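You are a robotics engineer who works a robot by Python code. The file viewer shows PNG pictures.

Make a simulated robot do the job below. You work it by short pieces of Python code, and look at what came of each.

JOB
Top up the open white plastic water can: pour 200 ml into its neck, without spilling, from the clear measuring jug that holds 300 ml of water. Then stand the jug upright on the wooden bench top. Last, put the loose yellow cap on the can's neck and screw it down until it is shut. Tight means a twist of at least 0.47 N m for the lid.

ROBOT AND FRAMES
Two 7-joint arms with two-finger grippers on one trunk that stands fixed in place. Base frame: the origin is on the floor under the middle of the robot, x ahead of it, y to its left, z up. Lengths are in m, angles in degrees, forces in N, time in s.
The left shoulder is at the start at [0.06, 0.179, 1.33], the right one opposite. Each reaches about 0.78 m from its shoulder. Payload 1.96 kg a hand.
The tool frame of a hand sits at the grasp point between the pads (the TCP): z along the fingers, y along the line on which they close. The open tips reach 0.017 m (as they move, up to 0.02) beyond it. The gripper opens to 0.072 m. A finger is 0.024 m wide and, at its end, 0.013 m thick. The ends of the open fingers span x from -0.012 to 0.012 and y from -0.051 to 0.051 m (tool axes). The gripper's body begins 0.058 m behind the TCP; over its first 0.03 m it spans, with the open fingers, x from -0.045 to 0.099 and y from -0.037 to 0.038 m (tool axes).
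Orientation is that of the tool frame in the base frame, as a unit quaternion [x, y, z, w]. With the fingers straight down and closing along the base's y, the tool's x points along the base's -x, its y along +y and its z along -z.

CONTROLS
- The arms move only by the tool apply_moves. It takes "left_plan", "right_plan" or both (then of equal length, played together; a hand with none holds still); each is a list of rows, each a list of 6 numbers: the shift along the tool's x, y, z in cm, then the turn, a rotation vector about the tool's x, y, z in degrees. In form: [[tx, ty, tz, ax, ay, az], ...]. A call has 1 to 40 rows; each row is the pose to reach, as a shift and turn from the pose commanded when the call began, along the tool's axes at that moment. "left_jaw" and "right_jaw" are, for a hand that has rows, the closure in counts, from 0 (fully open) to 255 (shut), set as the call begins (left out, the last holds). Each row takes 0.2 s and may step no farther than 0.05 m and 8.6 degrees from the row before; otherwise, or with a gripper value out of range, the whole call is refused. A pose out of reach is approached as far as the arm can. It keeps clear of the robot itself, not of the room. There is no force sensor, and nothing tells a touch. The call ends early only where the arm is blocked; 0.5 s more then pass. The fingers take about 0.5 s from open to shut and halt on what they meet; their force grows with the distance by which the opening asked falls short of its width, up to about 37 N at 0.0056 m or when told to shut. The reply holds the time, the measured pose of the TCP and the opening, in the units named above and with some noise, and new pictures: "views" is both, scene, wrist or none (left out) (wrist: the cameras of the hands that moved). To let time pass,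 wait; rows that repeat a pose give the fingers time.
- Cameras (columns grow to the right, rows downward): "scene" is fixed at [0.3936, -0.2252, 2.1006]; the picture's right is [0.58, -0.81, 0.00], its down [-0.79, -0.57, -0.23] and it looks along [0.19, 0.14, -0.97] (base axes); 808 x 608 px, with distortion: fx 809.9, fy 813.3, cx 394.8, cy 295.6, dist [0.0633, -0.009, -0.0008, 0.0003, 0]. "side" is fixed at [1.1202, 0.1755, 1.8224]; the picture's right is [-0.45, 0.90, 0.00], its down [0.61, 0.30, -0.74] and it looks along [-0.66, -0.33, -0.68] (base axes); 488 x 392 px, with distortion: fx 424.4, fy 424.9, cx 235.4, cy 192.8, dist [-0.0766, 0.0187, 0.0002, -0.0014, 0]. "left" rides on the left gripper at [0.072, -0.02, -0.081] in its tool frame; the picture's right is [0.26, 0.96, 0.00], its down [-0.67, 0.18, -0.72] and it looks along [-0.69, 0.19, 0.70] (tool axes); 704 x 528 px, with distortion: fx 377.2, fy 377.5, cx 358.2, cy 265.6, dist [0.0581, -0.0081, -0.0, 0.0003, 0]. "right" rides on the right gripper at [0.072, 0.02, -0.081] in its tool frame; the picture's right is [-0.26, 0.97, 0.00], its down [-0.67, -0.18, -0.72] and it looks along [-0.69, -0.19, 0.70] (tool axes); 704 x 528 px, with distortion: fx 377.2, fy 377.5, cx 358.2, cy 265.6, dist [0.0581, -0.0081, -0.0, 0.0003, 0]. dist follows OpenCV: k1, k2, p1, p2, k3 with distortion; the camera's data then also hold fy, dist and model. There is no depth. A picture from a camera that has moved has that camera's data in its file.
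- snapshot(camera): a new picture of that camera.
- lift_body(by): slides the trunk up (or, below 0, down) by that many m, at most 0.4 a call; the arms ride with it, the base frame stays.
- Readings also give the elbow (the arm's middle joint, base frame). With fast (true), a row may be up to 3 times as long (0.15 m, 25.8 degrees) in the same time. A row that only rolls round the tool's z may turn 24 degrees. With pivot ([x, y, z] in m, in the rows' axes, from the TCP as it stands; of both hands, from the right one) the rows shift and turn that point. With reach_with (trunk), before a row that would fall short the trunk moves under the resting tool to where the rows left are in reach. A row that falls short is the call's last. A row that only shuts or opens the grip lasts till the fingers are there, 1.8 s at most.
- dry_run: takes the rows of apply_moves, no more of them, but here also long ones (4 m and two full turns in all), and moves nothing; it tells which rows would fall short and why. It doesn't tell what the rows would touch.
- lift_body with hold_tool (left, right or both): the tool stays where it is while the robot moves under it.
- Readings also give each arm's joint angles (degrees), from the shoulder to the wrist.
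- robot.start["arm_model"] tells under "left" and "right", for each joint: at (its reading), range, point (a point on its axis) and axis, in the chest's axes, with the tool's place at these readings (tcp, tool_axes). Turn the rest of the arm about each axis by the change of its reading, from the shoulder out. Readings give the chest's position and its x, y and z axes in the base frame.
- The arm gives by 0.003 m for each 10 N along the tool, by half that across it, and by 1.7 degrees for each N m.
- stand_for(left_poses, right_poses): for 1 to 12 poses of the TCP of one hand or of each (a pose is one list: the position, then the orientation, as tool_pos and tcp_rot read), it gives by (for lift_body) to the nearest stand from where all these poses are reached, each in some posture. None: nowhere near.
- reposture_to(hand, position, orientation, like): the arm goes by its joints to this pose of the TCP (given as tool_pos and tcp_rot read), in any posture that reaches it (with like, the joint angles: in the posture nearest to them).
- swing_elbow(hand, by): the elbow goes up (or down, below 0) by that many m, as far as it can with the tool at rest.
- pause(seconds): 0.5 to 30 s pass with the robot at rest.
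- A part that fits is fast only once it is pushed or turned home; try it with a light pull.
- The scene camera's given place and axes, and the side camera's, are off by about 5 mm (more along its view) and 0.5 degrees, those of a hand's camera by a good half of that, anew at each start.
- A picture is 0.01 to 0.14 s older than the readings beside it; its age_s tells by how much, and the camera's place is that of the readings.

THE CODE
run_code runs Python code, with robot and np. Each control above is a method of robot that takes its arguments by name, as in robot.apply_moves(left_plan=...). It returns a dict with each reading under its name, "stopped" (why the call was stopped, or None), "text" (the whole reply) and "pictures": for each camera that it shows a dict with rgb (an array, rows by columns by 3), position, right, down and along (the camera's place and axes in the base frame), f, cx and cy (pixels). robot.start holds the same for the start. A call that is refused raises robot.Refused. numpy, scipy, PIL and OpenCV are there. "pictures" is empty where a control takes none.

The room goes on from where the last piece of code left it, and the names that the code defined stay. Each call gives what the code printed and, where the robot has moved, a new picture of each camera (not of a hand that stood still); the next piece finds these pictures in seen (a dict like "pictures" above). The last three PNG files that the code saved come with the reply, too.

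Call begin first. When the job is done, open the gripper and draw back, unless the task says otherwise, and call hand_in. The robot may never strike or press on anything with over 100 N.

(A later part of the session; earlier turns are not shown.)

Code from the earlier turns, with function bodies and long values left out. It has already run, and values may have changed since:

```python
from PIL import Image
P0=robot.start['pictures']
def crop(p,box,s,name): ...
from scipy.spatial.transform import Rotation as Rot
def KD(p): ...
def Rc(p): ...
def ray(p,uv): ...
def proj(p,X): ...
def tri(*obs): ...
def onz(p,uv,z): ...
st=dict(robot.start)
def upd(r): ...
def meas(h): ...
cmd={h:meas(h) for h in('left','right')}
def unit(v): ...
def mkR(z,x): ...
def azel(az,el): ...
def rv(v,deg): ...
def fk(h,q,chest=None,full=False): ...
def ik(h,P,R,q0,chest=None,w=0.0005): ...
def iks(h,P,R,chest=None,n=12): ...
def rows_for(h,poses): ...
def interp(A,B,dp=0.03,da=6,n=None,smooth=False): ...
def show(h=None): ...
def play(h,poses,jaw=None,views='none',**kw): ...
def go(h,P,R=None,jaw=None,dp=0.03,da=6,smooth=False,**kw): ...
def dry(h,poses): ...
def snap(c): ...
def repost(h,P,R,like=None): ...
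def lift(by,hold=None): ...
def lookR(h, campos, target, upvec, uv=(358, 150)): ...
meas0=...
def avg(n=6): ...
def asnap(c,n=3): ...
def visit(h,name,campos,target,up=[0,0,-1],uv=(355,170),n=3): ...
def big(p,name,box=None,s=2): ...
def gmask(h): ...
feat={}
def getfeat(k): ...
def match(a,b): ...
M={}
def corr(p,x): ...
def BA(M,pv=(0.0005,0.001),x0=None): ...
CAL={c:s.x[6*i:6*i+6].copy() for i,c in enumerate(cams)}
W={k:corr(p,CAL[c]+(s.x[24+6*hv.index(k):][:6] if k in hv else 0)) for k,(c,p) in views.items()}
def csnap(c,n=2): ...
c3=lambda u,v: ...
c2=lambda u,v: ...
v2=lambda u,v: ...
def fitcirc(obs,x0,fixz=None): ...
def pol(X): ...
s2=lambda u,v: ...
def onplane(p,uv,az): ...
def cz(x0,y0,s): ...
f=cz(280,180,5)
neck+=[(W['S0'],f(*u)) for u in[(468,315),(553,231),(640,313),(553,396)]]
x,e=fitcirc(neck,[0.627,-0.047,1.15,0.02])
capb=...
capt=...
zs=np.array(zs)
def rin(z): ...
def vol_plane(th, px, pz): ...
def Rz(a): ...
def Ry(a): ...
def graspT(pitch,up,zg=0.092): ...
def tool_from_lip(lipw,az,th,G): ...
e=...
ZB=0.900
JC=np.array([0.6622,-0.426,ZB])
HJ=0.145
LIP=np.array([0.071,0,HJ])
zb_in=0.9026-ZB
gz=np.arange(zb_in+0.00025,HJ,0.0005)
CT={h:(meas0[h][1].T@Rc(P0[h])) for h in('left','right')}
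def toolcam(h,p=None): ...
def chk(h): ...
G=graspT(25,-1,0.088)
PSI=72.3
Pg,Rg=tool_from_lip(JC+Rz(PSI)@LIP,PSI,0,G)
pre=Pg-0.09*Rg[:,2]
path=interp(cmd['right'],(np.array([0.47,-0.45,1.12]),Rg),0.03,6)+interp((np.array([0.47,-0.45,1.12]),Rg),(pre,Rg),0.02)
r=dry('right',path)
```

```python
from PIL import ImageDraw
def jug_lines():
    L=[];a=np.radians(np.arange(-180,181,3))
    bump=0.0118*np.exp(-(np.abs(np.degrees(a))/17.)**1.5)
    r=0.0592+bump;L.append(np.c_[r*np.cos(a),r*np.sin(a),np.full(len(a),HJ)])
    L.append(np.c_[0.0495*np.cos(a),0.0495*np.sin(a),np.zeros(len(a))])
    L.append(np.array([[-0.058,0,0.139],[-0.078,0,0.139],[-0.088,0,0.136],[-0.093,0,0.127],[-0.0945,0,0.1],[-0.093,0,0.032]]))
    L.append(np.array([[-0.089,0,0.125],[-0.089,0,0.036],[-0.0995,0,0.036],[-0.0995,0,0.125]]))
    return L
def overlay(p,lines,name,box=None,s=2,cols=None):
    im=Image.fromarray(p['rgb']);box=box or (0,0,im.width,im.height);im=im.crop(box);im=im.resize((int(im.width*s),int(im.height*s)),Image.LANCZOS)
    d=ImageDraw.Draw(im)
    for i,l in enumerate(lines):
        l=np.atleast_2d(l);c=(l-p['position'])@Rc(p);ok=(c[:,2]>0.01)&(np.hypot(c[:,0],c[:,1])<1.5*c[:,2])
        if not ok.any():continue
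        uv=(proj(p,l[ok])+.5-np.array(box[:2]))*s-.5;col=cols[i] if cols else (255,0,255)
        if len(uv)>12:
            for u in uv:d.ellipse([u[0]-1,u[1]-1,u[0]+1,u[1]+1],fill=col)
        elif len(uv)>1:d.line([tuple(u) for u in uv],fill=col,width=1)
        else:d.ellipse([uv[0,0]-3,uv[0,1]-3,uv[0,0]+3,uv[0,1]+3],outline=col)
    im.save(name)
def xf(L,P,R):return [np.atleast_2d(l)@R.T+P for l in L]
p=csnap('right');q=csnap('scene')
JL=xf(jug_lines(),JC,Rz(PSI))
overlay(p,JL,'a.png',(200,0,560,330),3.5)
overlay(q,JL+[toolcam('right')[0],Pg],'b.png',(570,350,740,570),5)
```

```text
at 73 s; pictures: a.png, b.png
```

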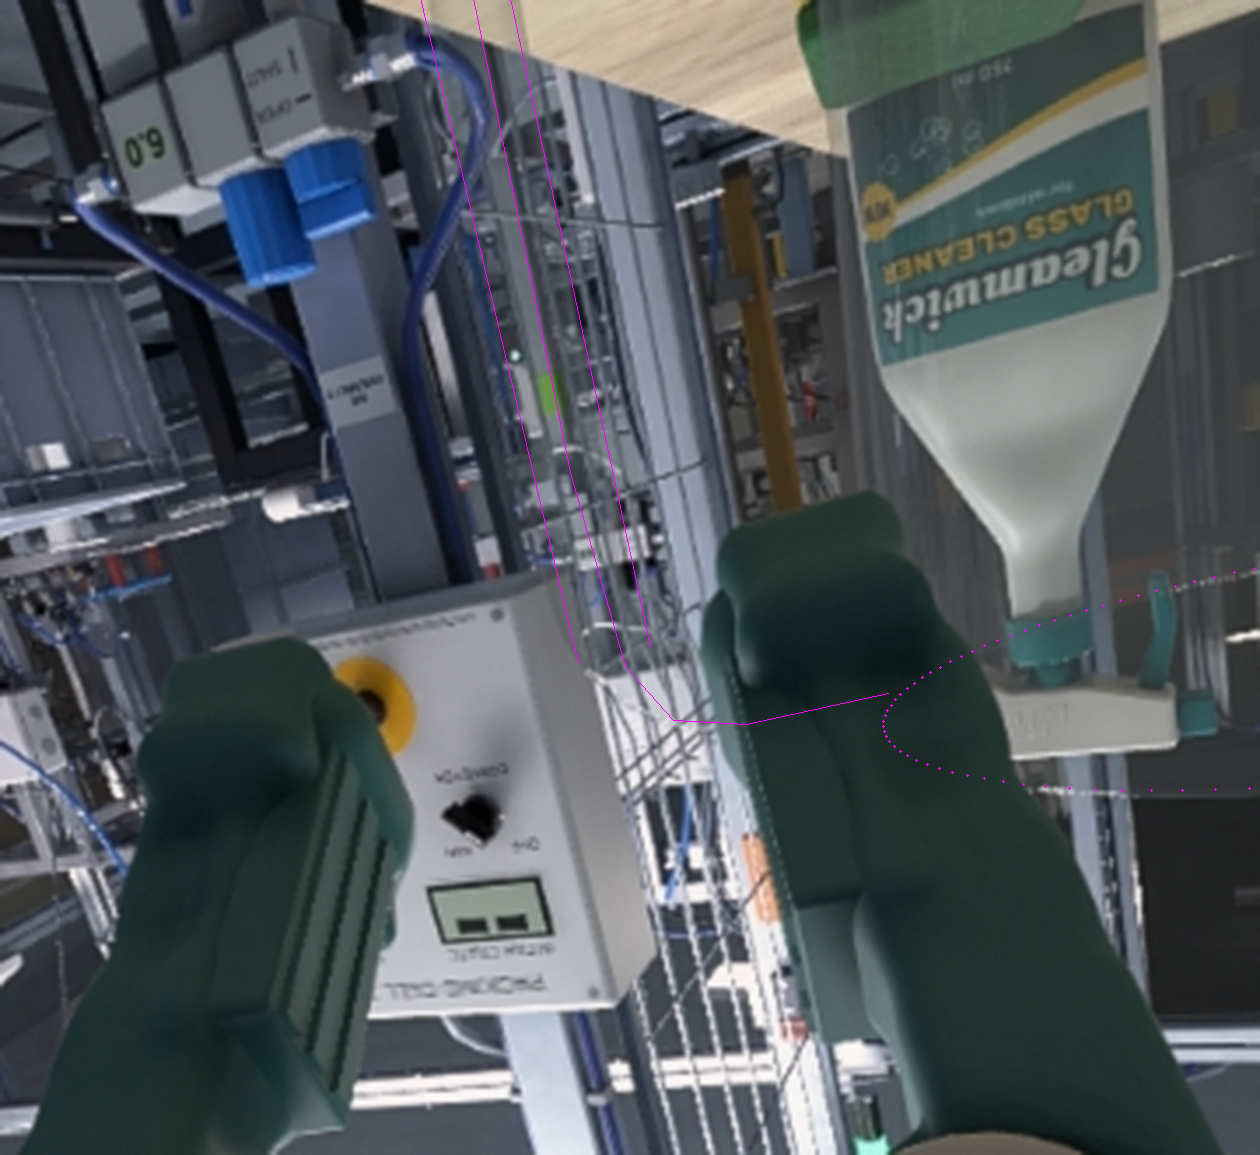

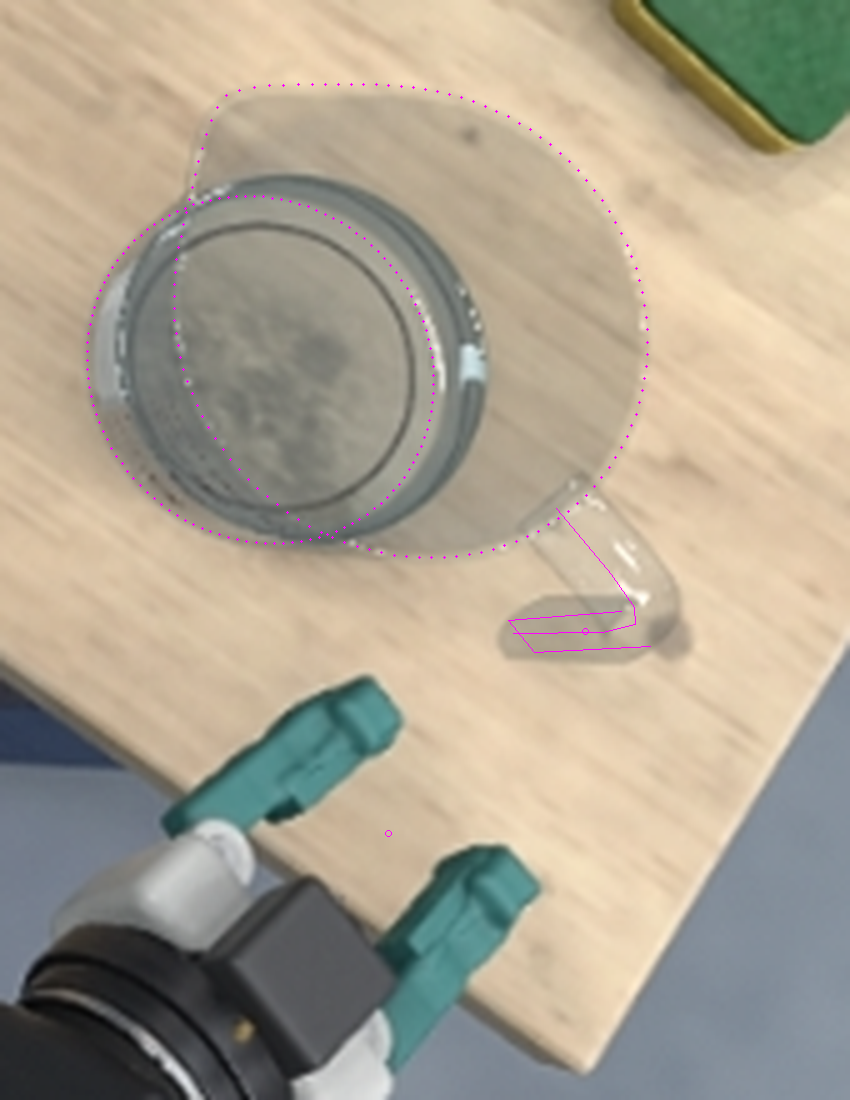

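```python
def tcam(h):
    p=dict(P0[h]);p['position']=np.array([0.072,0.02 if h=='right' else -0.02,-0.081]);p['right'],p['down'],p['along']=CT[h].T;return corr(p,CAL[h])
TC={h:tcam(h) for h in('left','right')}
def onx(h,uv,x):
    o,d=ray(TC[h],uv);return o+d*(x-o[0])/d[0]
f=cz(200,0,3.5)
for u,x in[((345,755),.009),((268,1017),.009),((388,845),-.009),((345,1105),-.009),((722,610),.009),((795,908),.009),((822,1040),-.009)]: print(u,onx('right',f(*u),x)*1000)
play('right',[cmd['right']]*3,jaw=220);print(st['right_width']);p220=csnap('right');q220=csnap('scene')
big(p220,'a.png',(220,120,520,400),4);big(q220,'b.png',(595,475,690,575),9)
```

```text
(345, 755) [  9.     -15.2271   6.2786]
(268, 1017) [  9.     -17.7221 -22.3619]
(388, 845) [ -9.     -18.8756  15.1404]
(345, 1105) [ -9.     -19.7753 -16.7134]
(722, 610) [ 9.     17.9979 14.6723]
(795, 908) [  9.      19.5632 -21.4694]
(822, 1040) [ -9.      19.5336 -18.3698]
0.0092
at 74 s; pictures: scene, right, side, a.png, b.png
```

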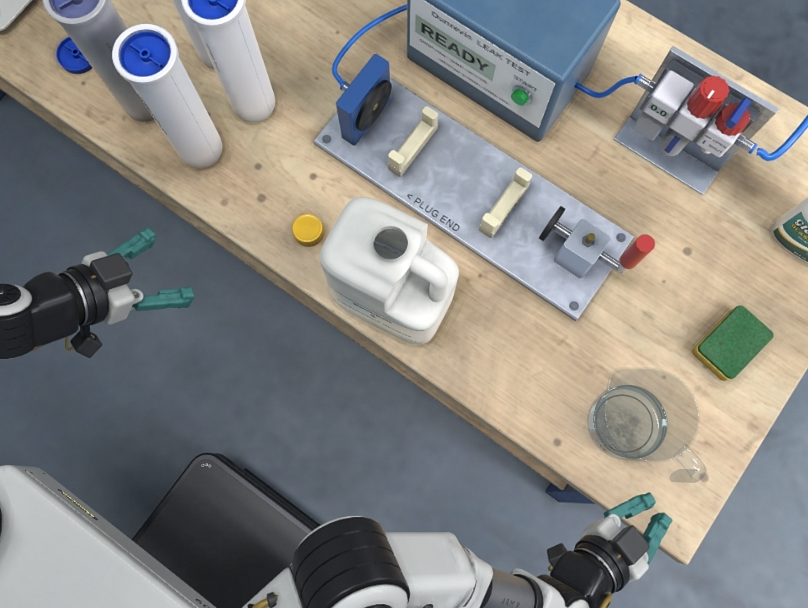

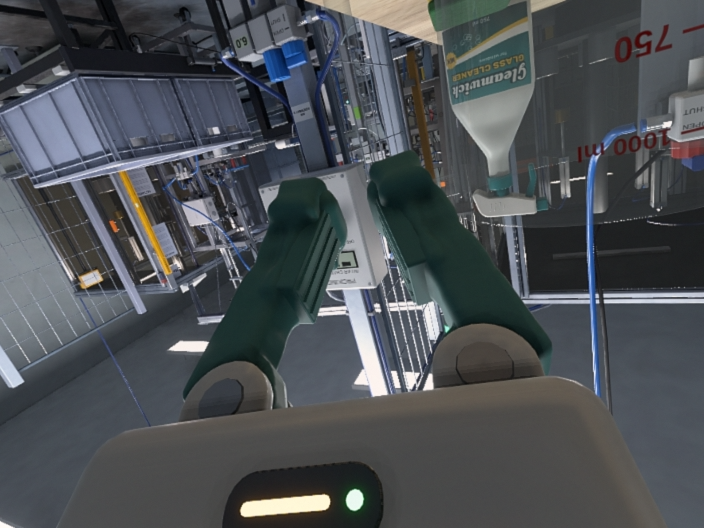

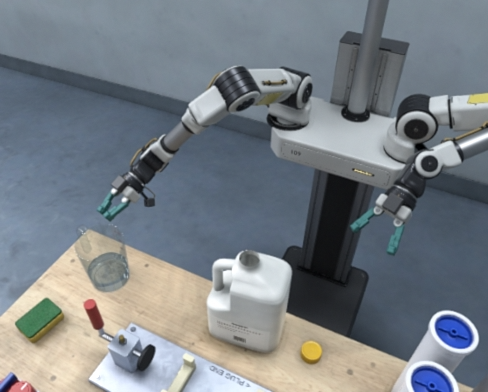

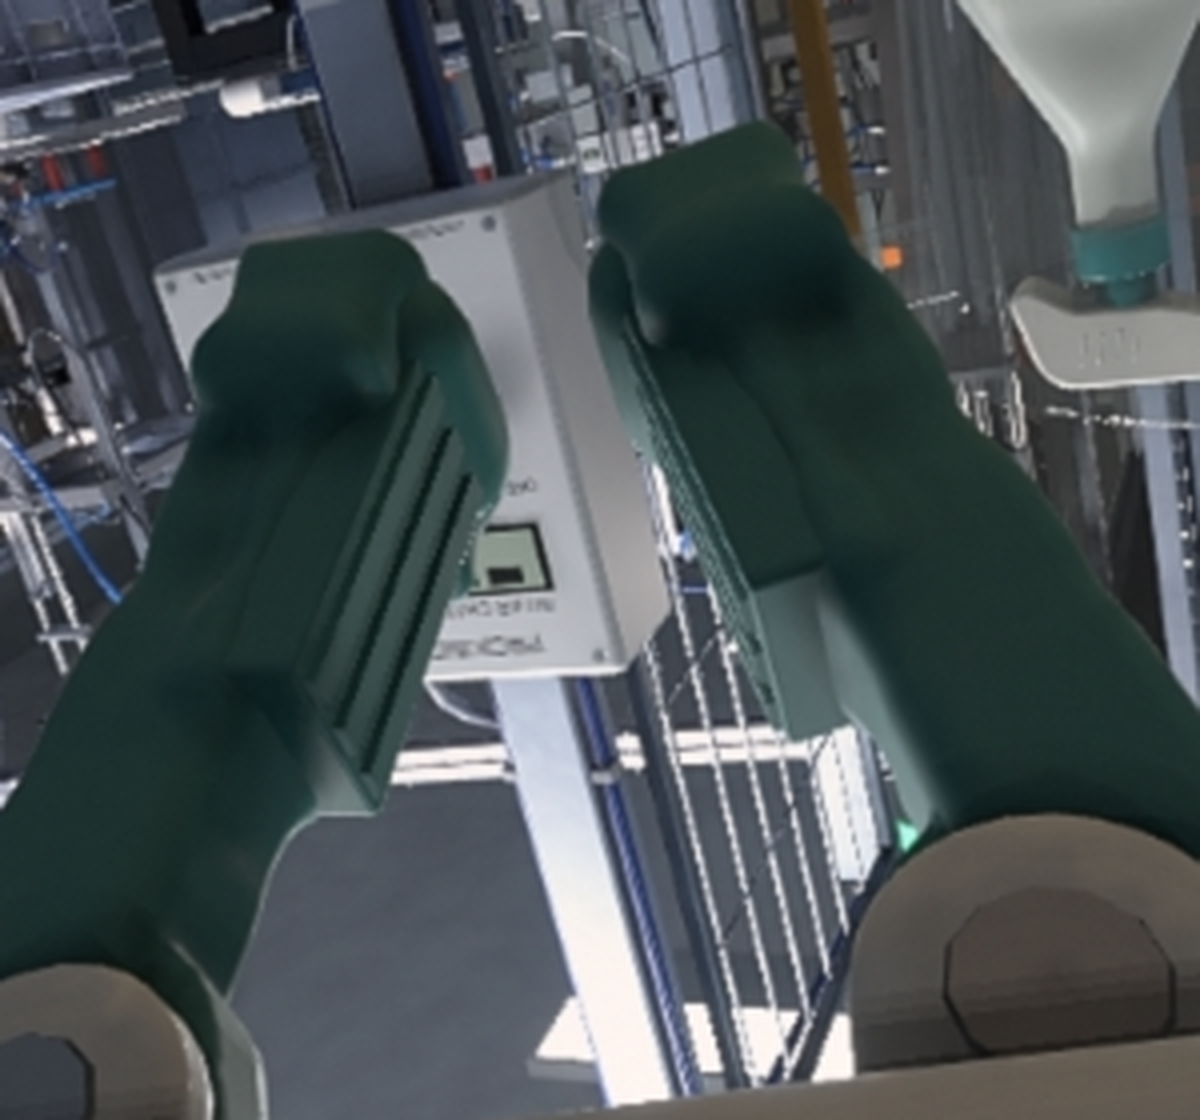

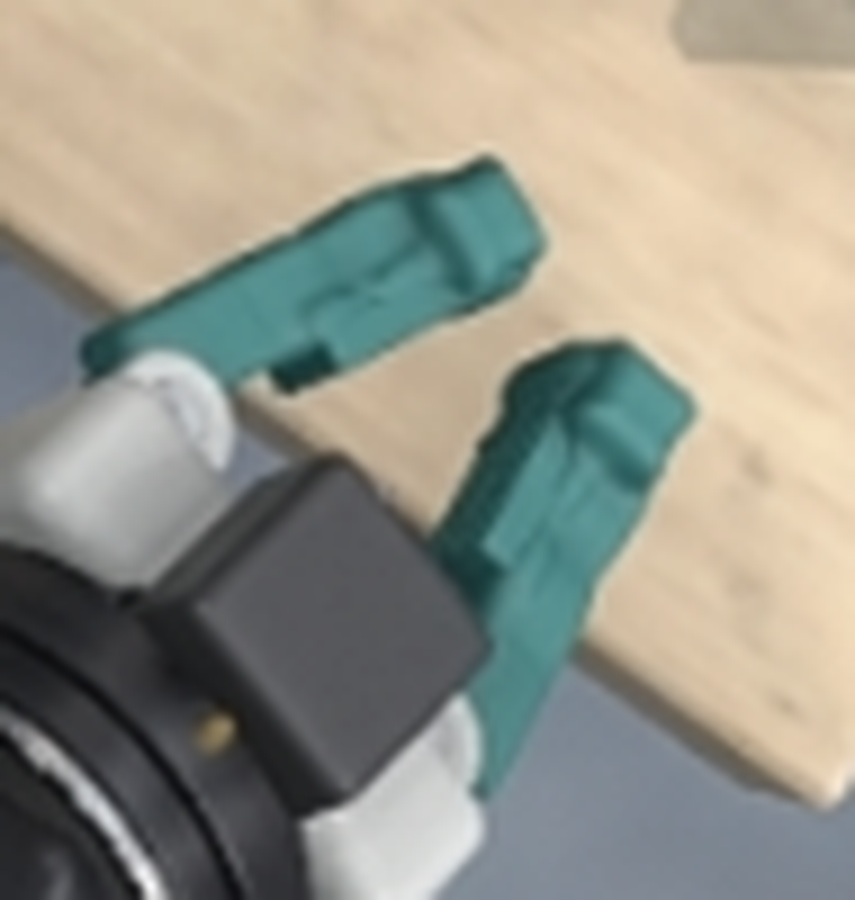

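```python
cmd['right']=(cmd['right'][0]+[-0.0013,0.0005,0.0003],cmd['right'][1])
G=graspT(12,-1,0.100);G=(G[0]+[-0.0003,-0.004,0],G[1])
Pg,Rg=tool_from_lip(JC+Rz(PSI)@LIP,PSI,0,G);print(Pg,Rg[:,2])
go('right',Pg-0.085*Rg[:,2],Rg,jaw=156,dp=0.01,da=3)
dry('right',[(Pg,Rg)])
go('right',Pg-0.04*Rg[:,2],dp=0.008,smooth=True);upd(robot.pause(seconds=0.5));show('right');chk('right')
p=csnap('right');q=csnap('scene');d=csnap('side')
overlay(p,JL,'a.png',(200,0,560,330),3)
overlay(q,JL+[Pg],'b.png',(570,350,740,570),5)
big(d,'c.png',(60,170,170,300),7)
```

```text
[ 0.6373 -0.5171  1.    ] [ 0.9318 -0.2974 -0.2079]
every row is in reach
right [ 0.601  -0.5059  1.0082] z [ 0.9323 -0.2942 -0.2104] x [-0.201   0.0622 -0.9776] w 0.0279 q [11.9, 74.3, -34.2, 81.7, -12.6, -56.0, 38.6] err mm [ 0.9 -0.7 -0.1] deg [-0.   0.2  0.2] chest 1.2242 t 77.8
right by camera [ 0.6002 -0.5076  1.0096] vs cmd mm [ 0.2 -2.4  1.3] deg [-0.1  -0.04  0.16]
at 78 s; pictures: scene, right, side, a.png, b.png, c.png
```

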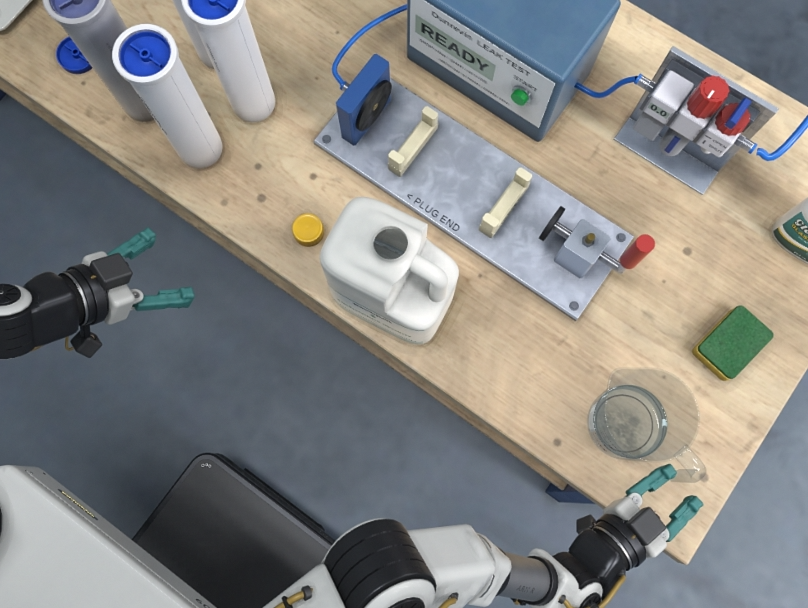

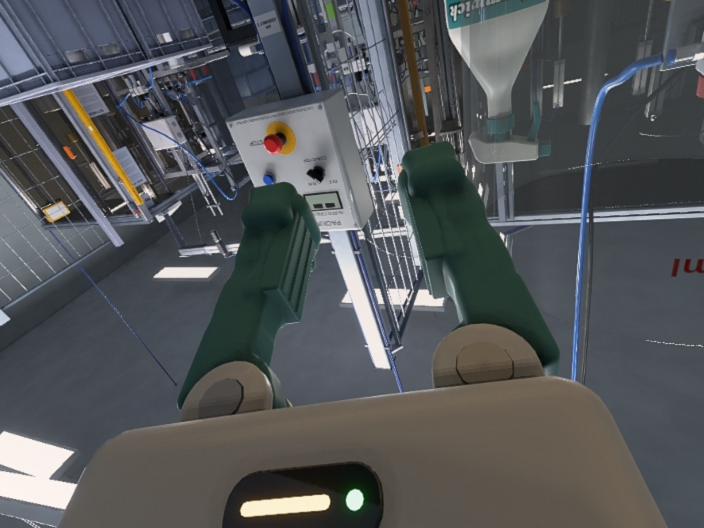

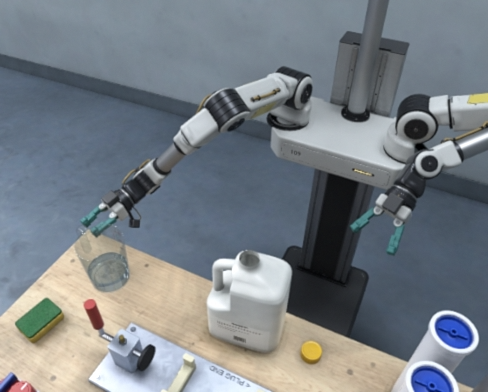

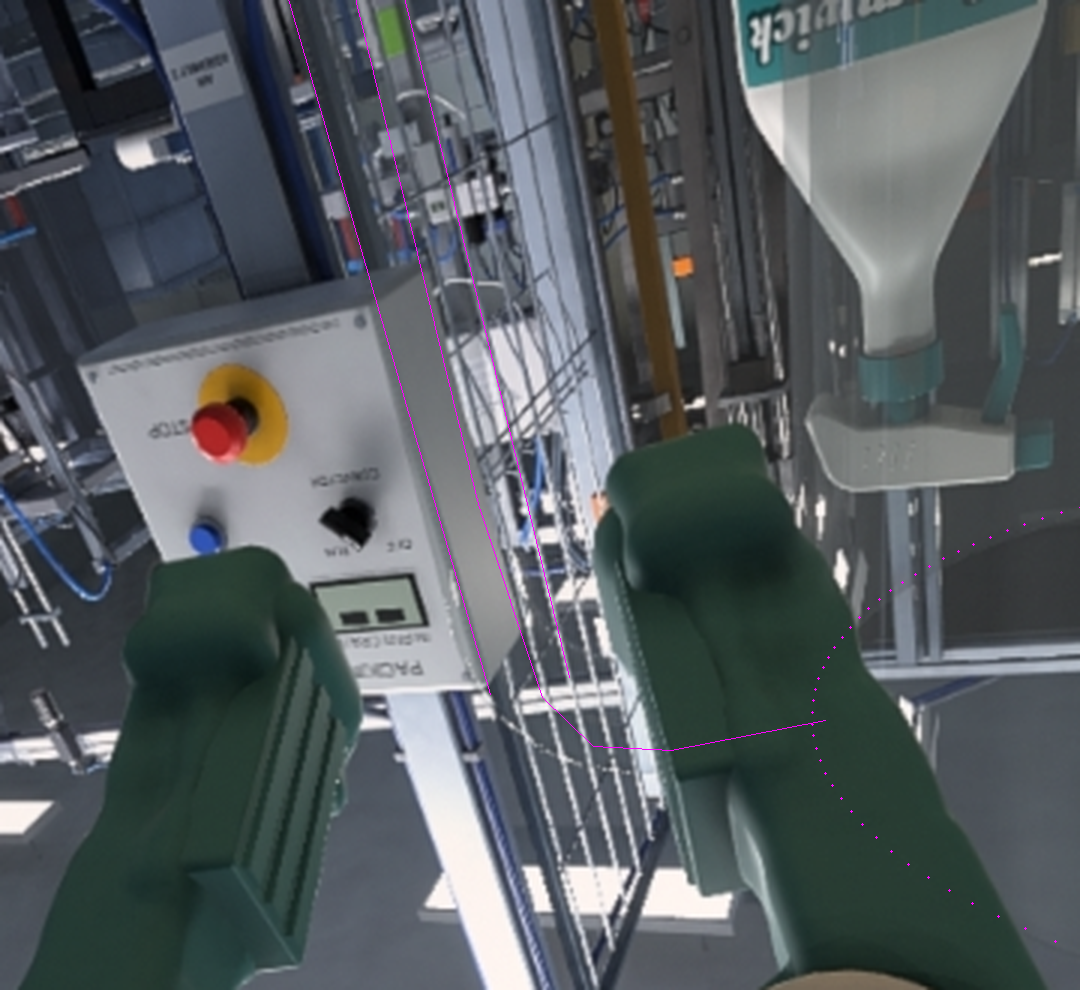

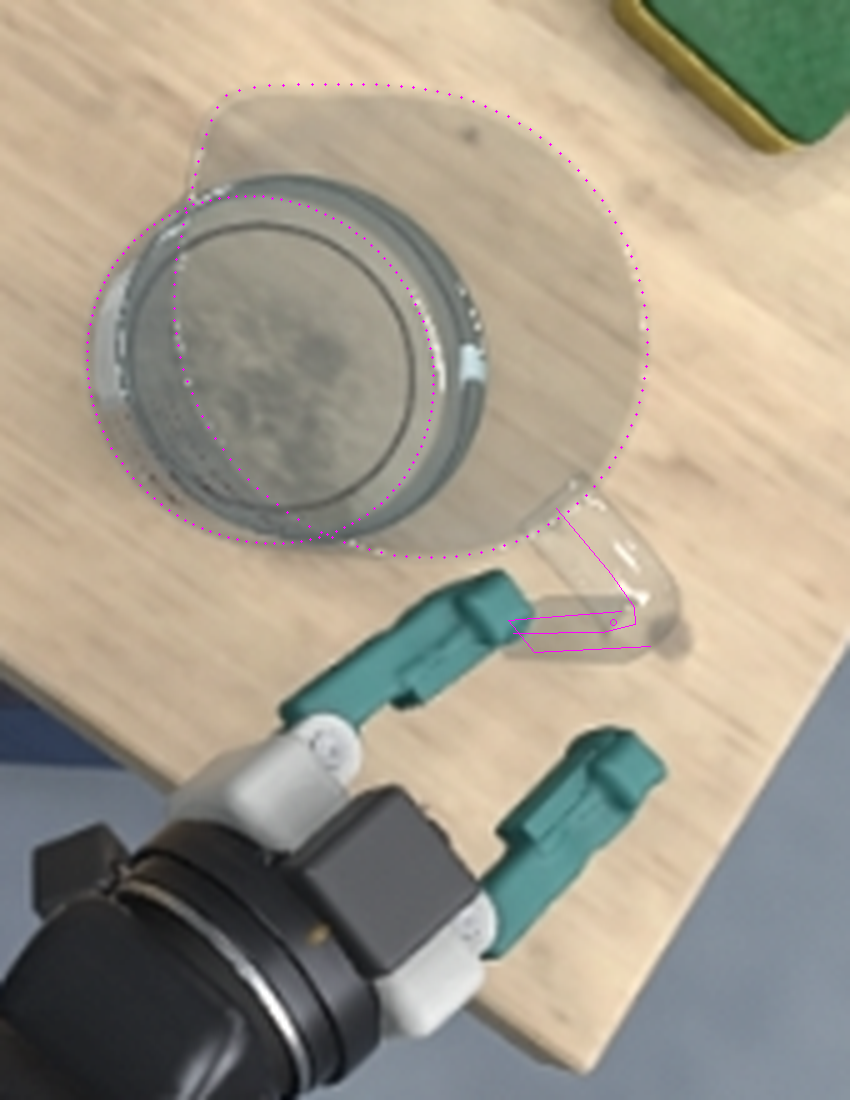

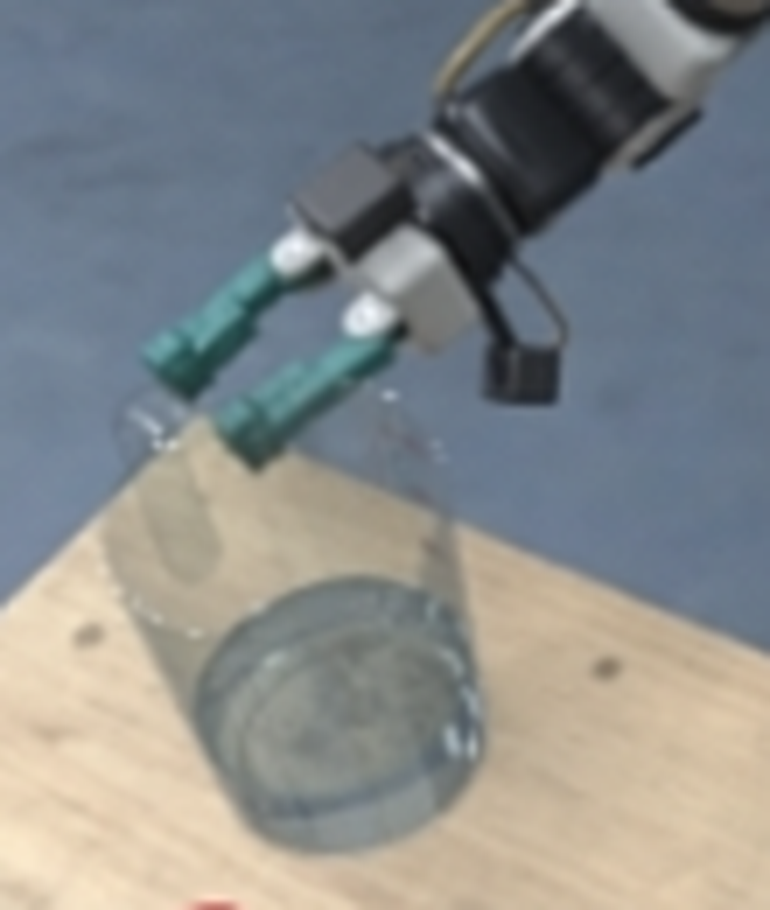

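```python
cmd['right']=(cmd['right'][0]+[0,-0.001,0.0005],cmd['right'][1])
go('right',Pg,dp=0.006,smooth=True);upd(robot.pause(seconds=0.5));show('right');chk('right')
p=csnap('right');q=csnap('scene');d=csnap('side');Rpre=p
overlay(p,JL,'a.png',(200,0,704,400),2.5)
overlay(q,JL+[Pg],'b.png',(570,350,740,570),5)
```

```text
right [ 0.6383 -0.5162  0.9992] z [ 0.9316 -0.2984 -0.2074] x [-0.1983  0.0608 -0.9783] w 0.0279 q [14.9, 80.2, -33.1, 67.4, -12.8, -48.2, 40.0] err mm [ 1.   0.9 -0.8] deg [-0.1  0.  -0. ] chest 1.2242 t 80.5
right by camera [ 0.6373 -0.5181  1.0002] vs cmd mm [-0.1 -1.1  0.2] deg [-0.04  0.08  0.18]
at 81 s; pictures: scene, right, side, a.png, b.png
```

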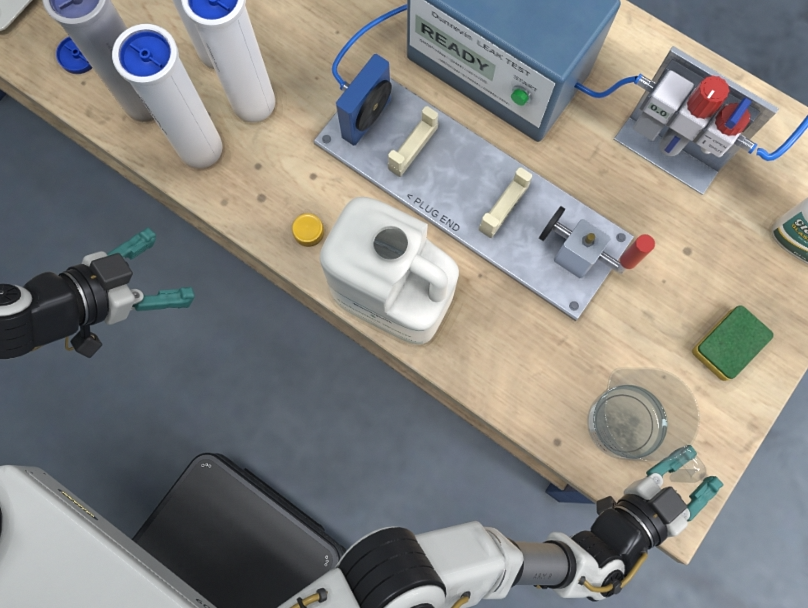

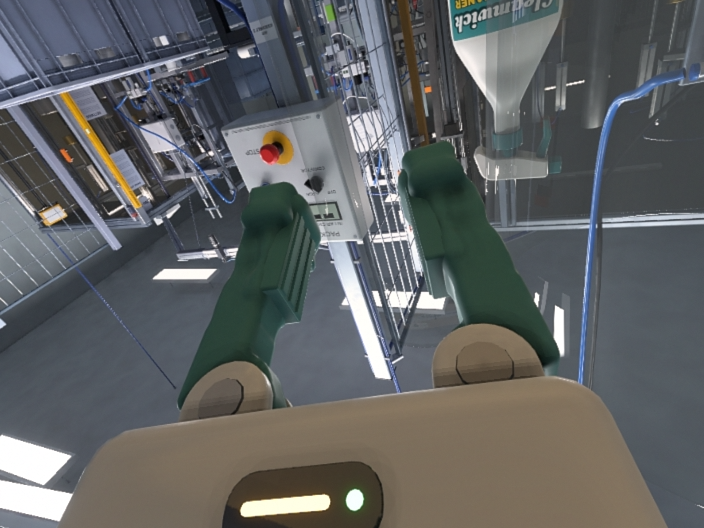

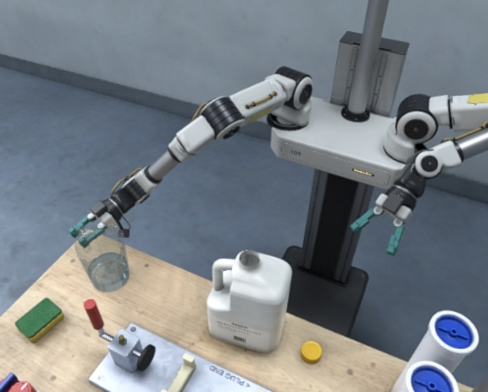

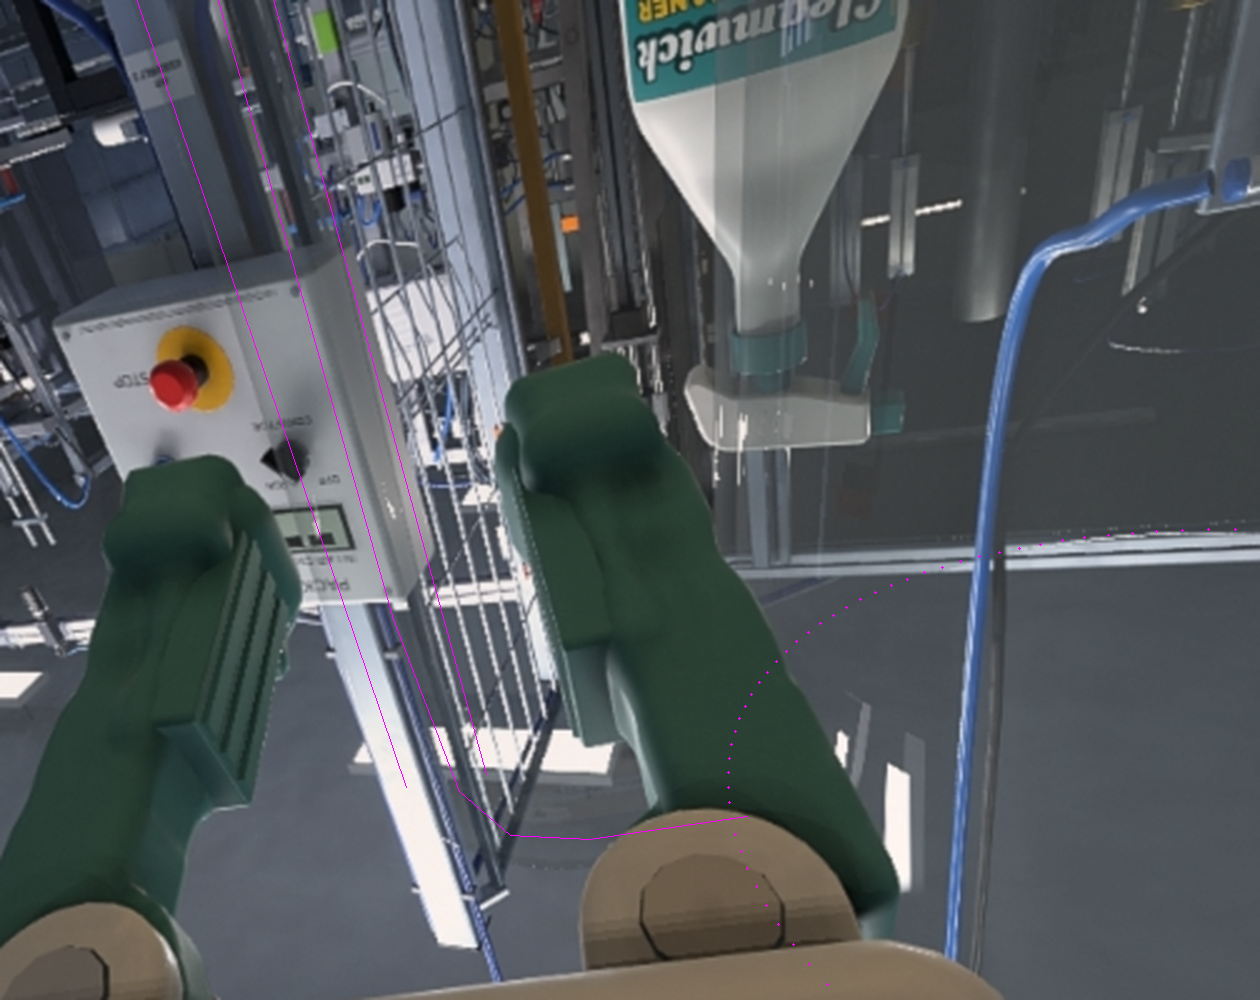

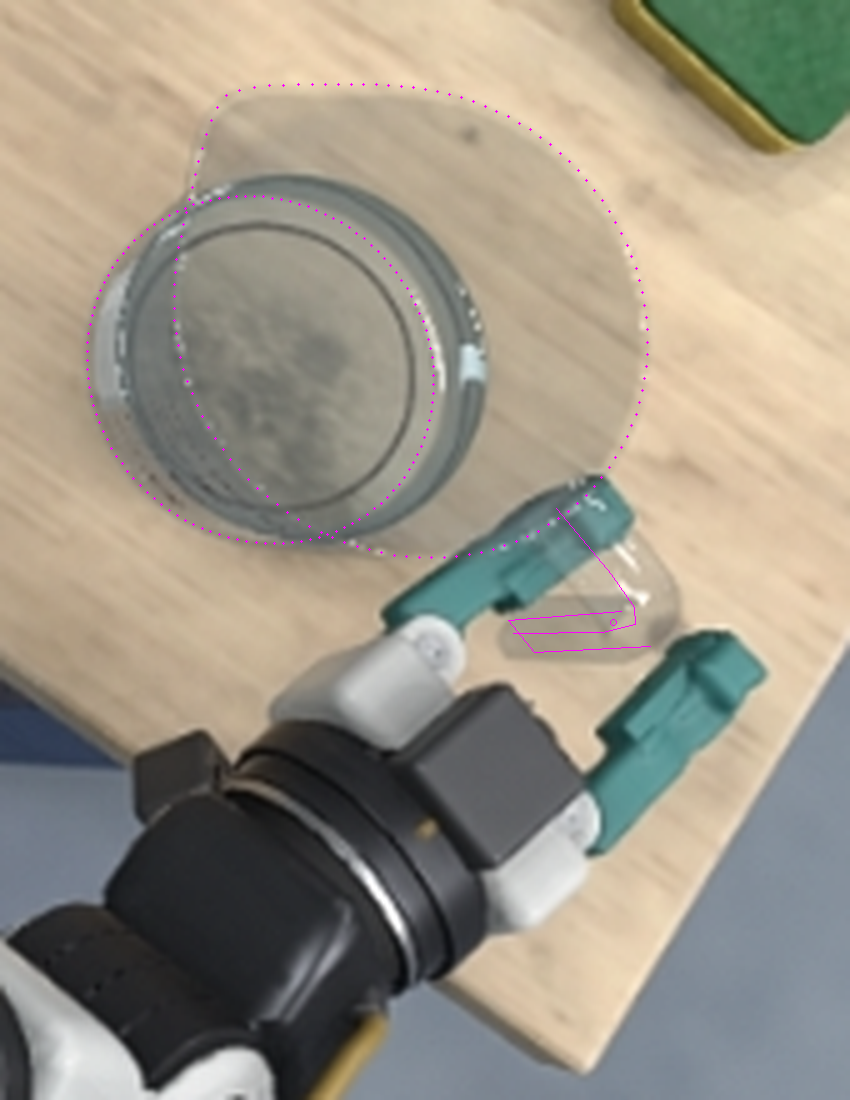

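```python
for j in(185,205,255):
    play('right',[cmd['right']]*3,jaw=j);print(j,st['right_width'])
upd(robot.pause(seconds=1));show('right');chk('right')
p=csnap('right');q=csnap('scene');Rgr=p
overlay(p,JL,'a.png',(200,0,704,400),2.5)
overlay(q,JL+[Pg],'b.png',(570,350,740,570),5)
```

```text
185 0.0198
205 0.0138
255 0.0019
right [ 0.6387 -0.5156  0.9997] z [ 0.9315 -0.2955 -0.2121] x [-0.2022  0.064  -0.9773] w 0.0019 q [14.9, 80.1, -33.0, 67.5, -12.9, -48.1, 40.1] err mm [ 1.4  1.5 -0.3] deg [0.1 0.2 0.1] chest 1.2242 t 85.1
right by camera [ 0.6388 -0.5185  0.9988] vs cmd mm [ 1.4 -1.5 -1.2] deg [0.14 0.15 0.07]
at 85 s; pictures: scene, right, side, a.png, b.png
```

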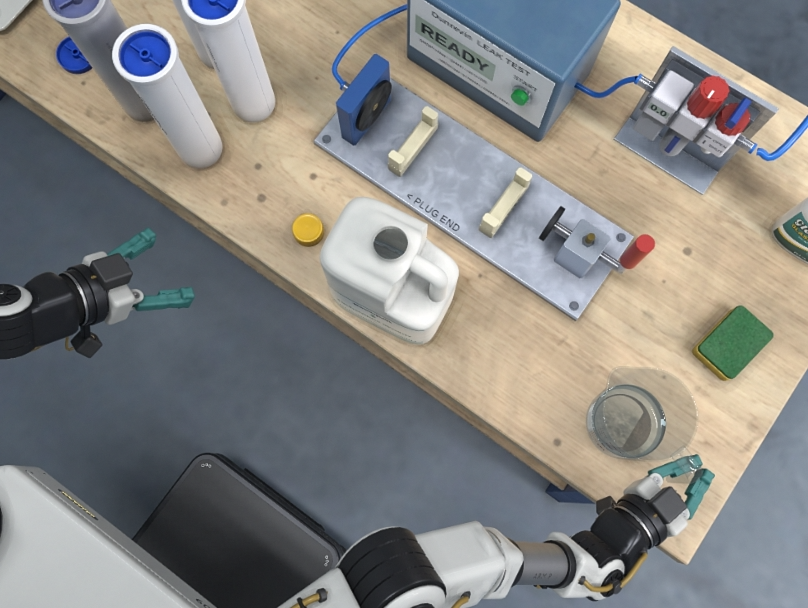

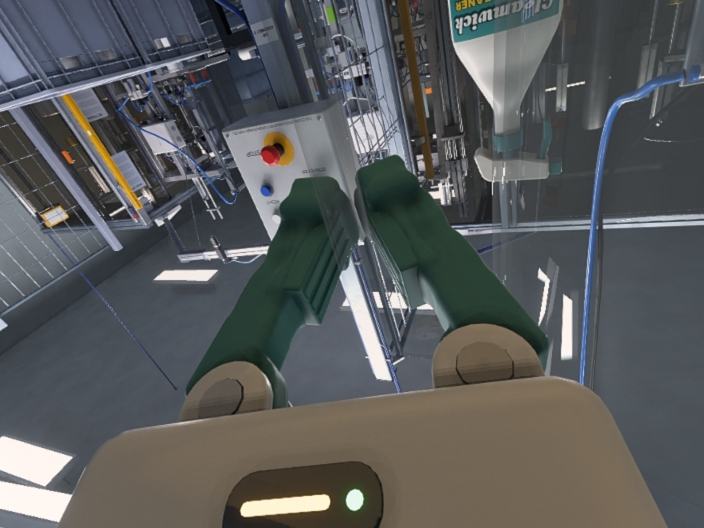

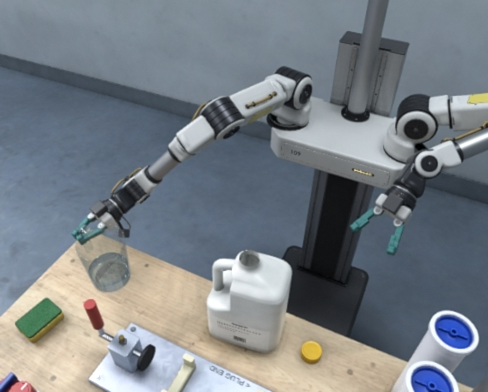

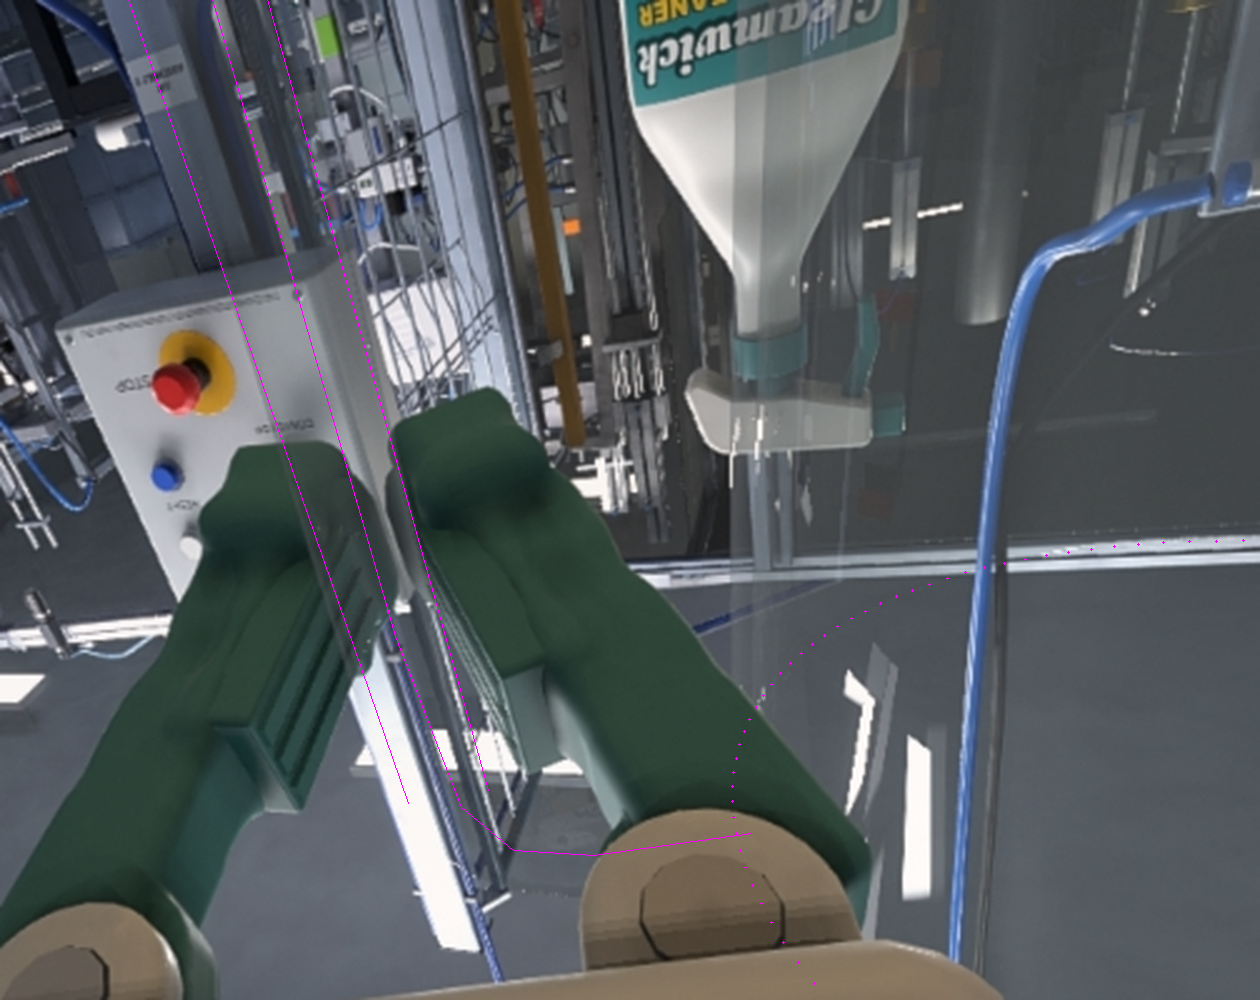

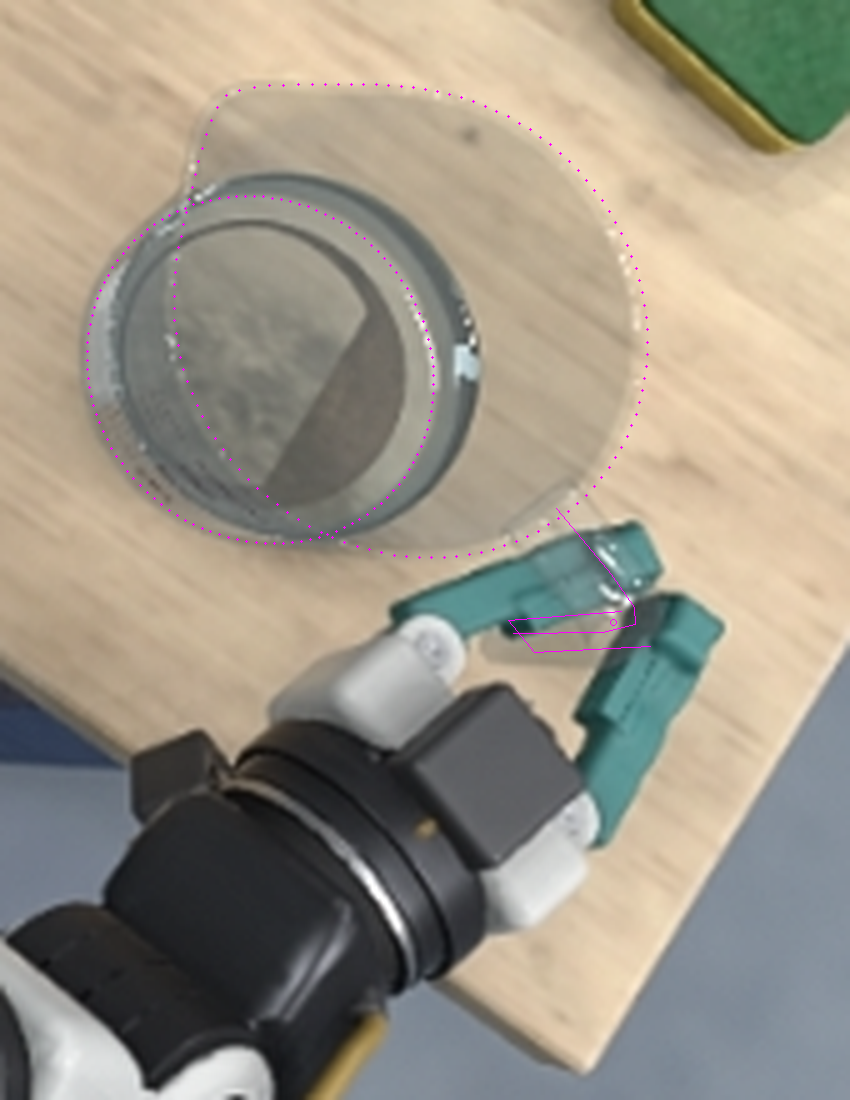

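```python
for i in range(3): upd(robot.pause(seconds=1.5));print(st['right_width'])
f=cz(200,0,2.5)
for u,x in[((350,535),.009),((252,727),.009),((300,808),-.009),((410,545),.009),((503,678),.009),((530,772),-.009)]: print(u,onx('right',f(*u),x)*1000)
p=csnap('right',4);q=csnap('scene',4)
big(p,'a.png',(270,140,470,350),6);big(q,'b.png',(635,435,725,525),11)
```

```text
0.0019
0.0019
0.0019
(350, 535) [ 9.     -2.1739  2.6683]
(252, 727) [  9.     -11.1717 -23.9503]
(300, 808) [ -9.     -12.882  -20.7026]
(410, 545) [ 9.      4.8483 -1.4718]
(503, 678) [  9.      13.3622 -23.6447]
(530, 772) [ -9.      13.1064 -20.9979]
at 90 s; pictures: scene, side, a.png, b.png
```

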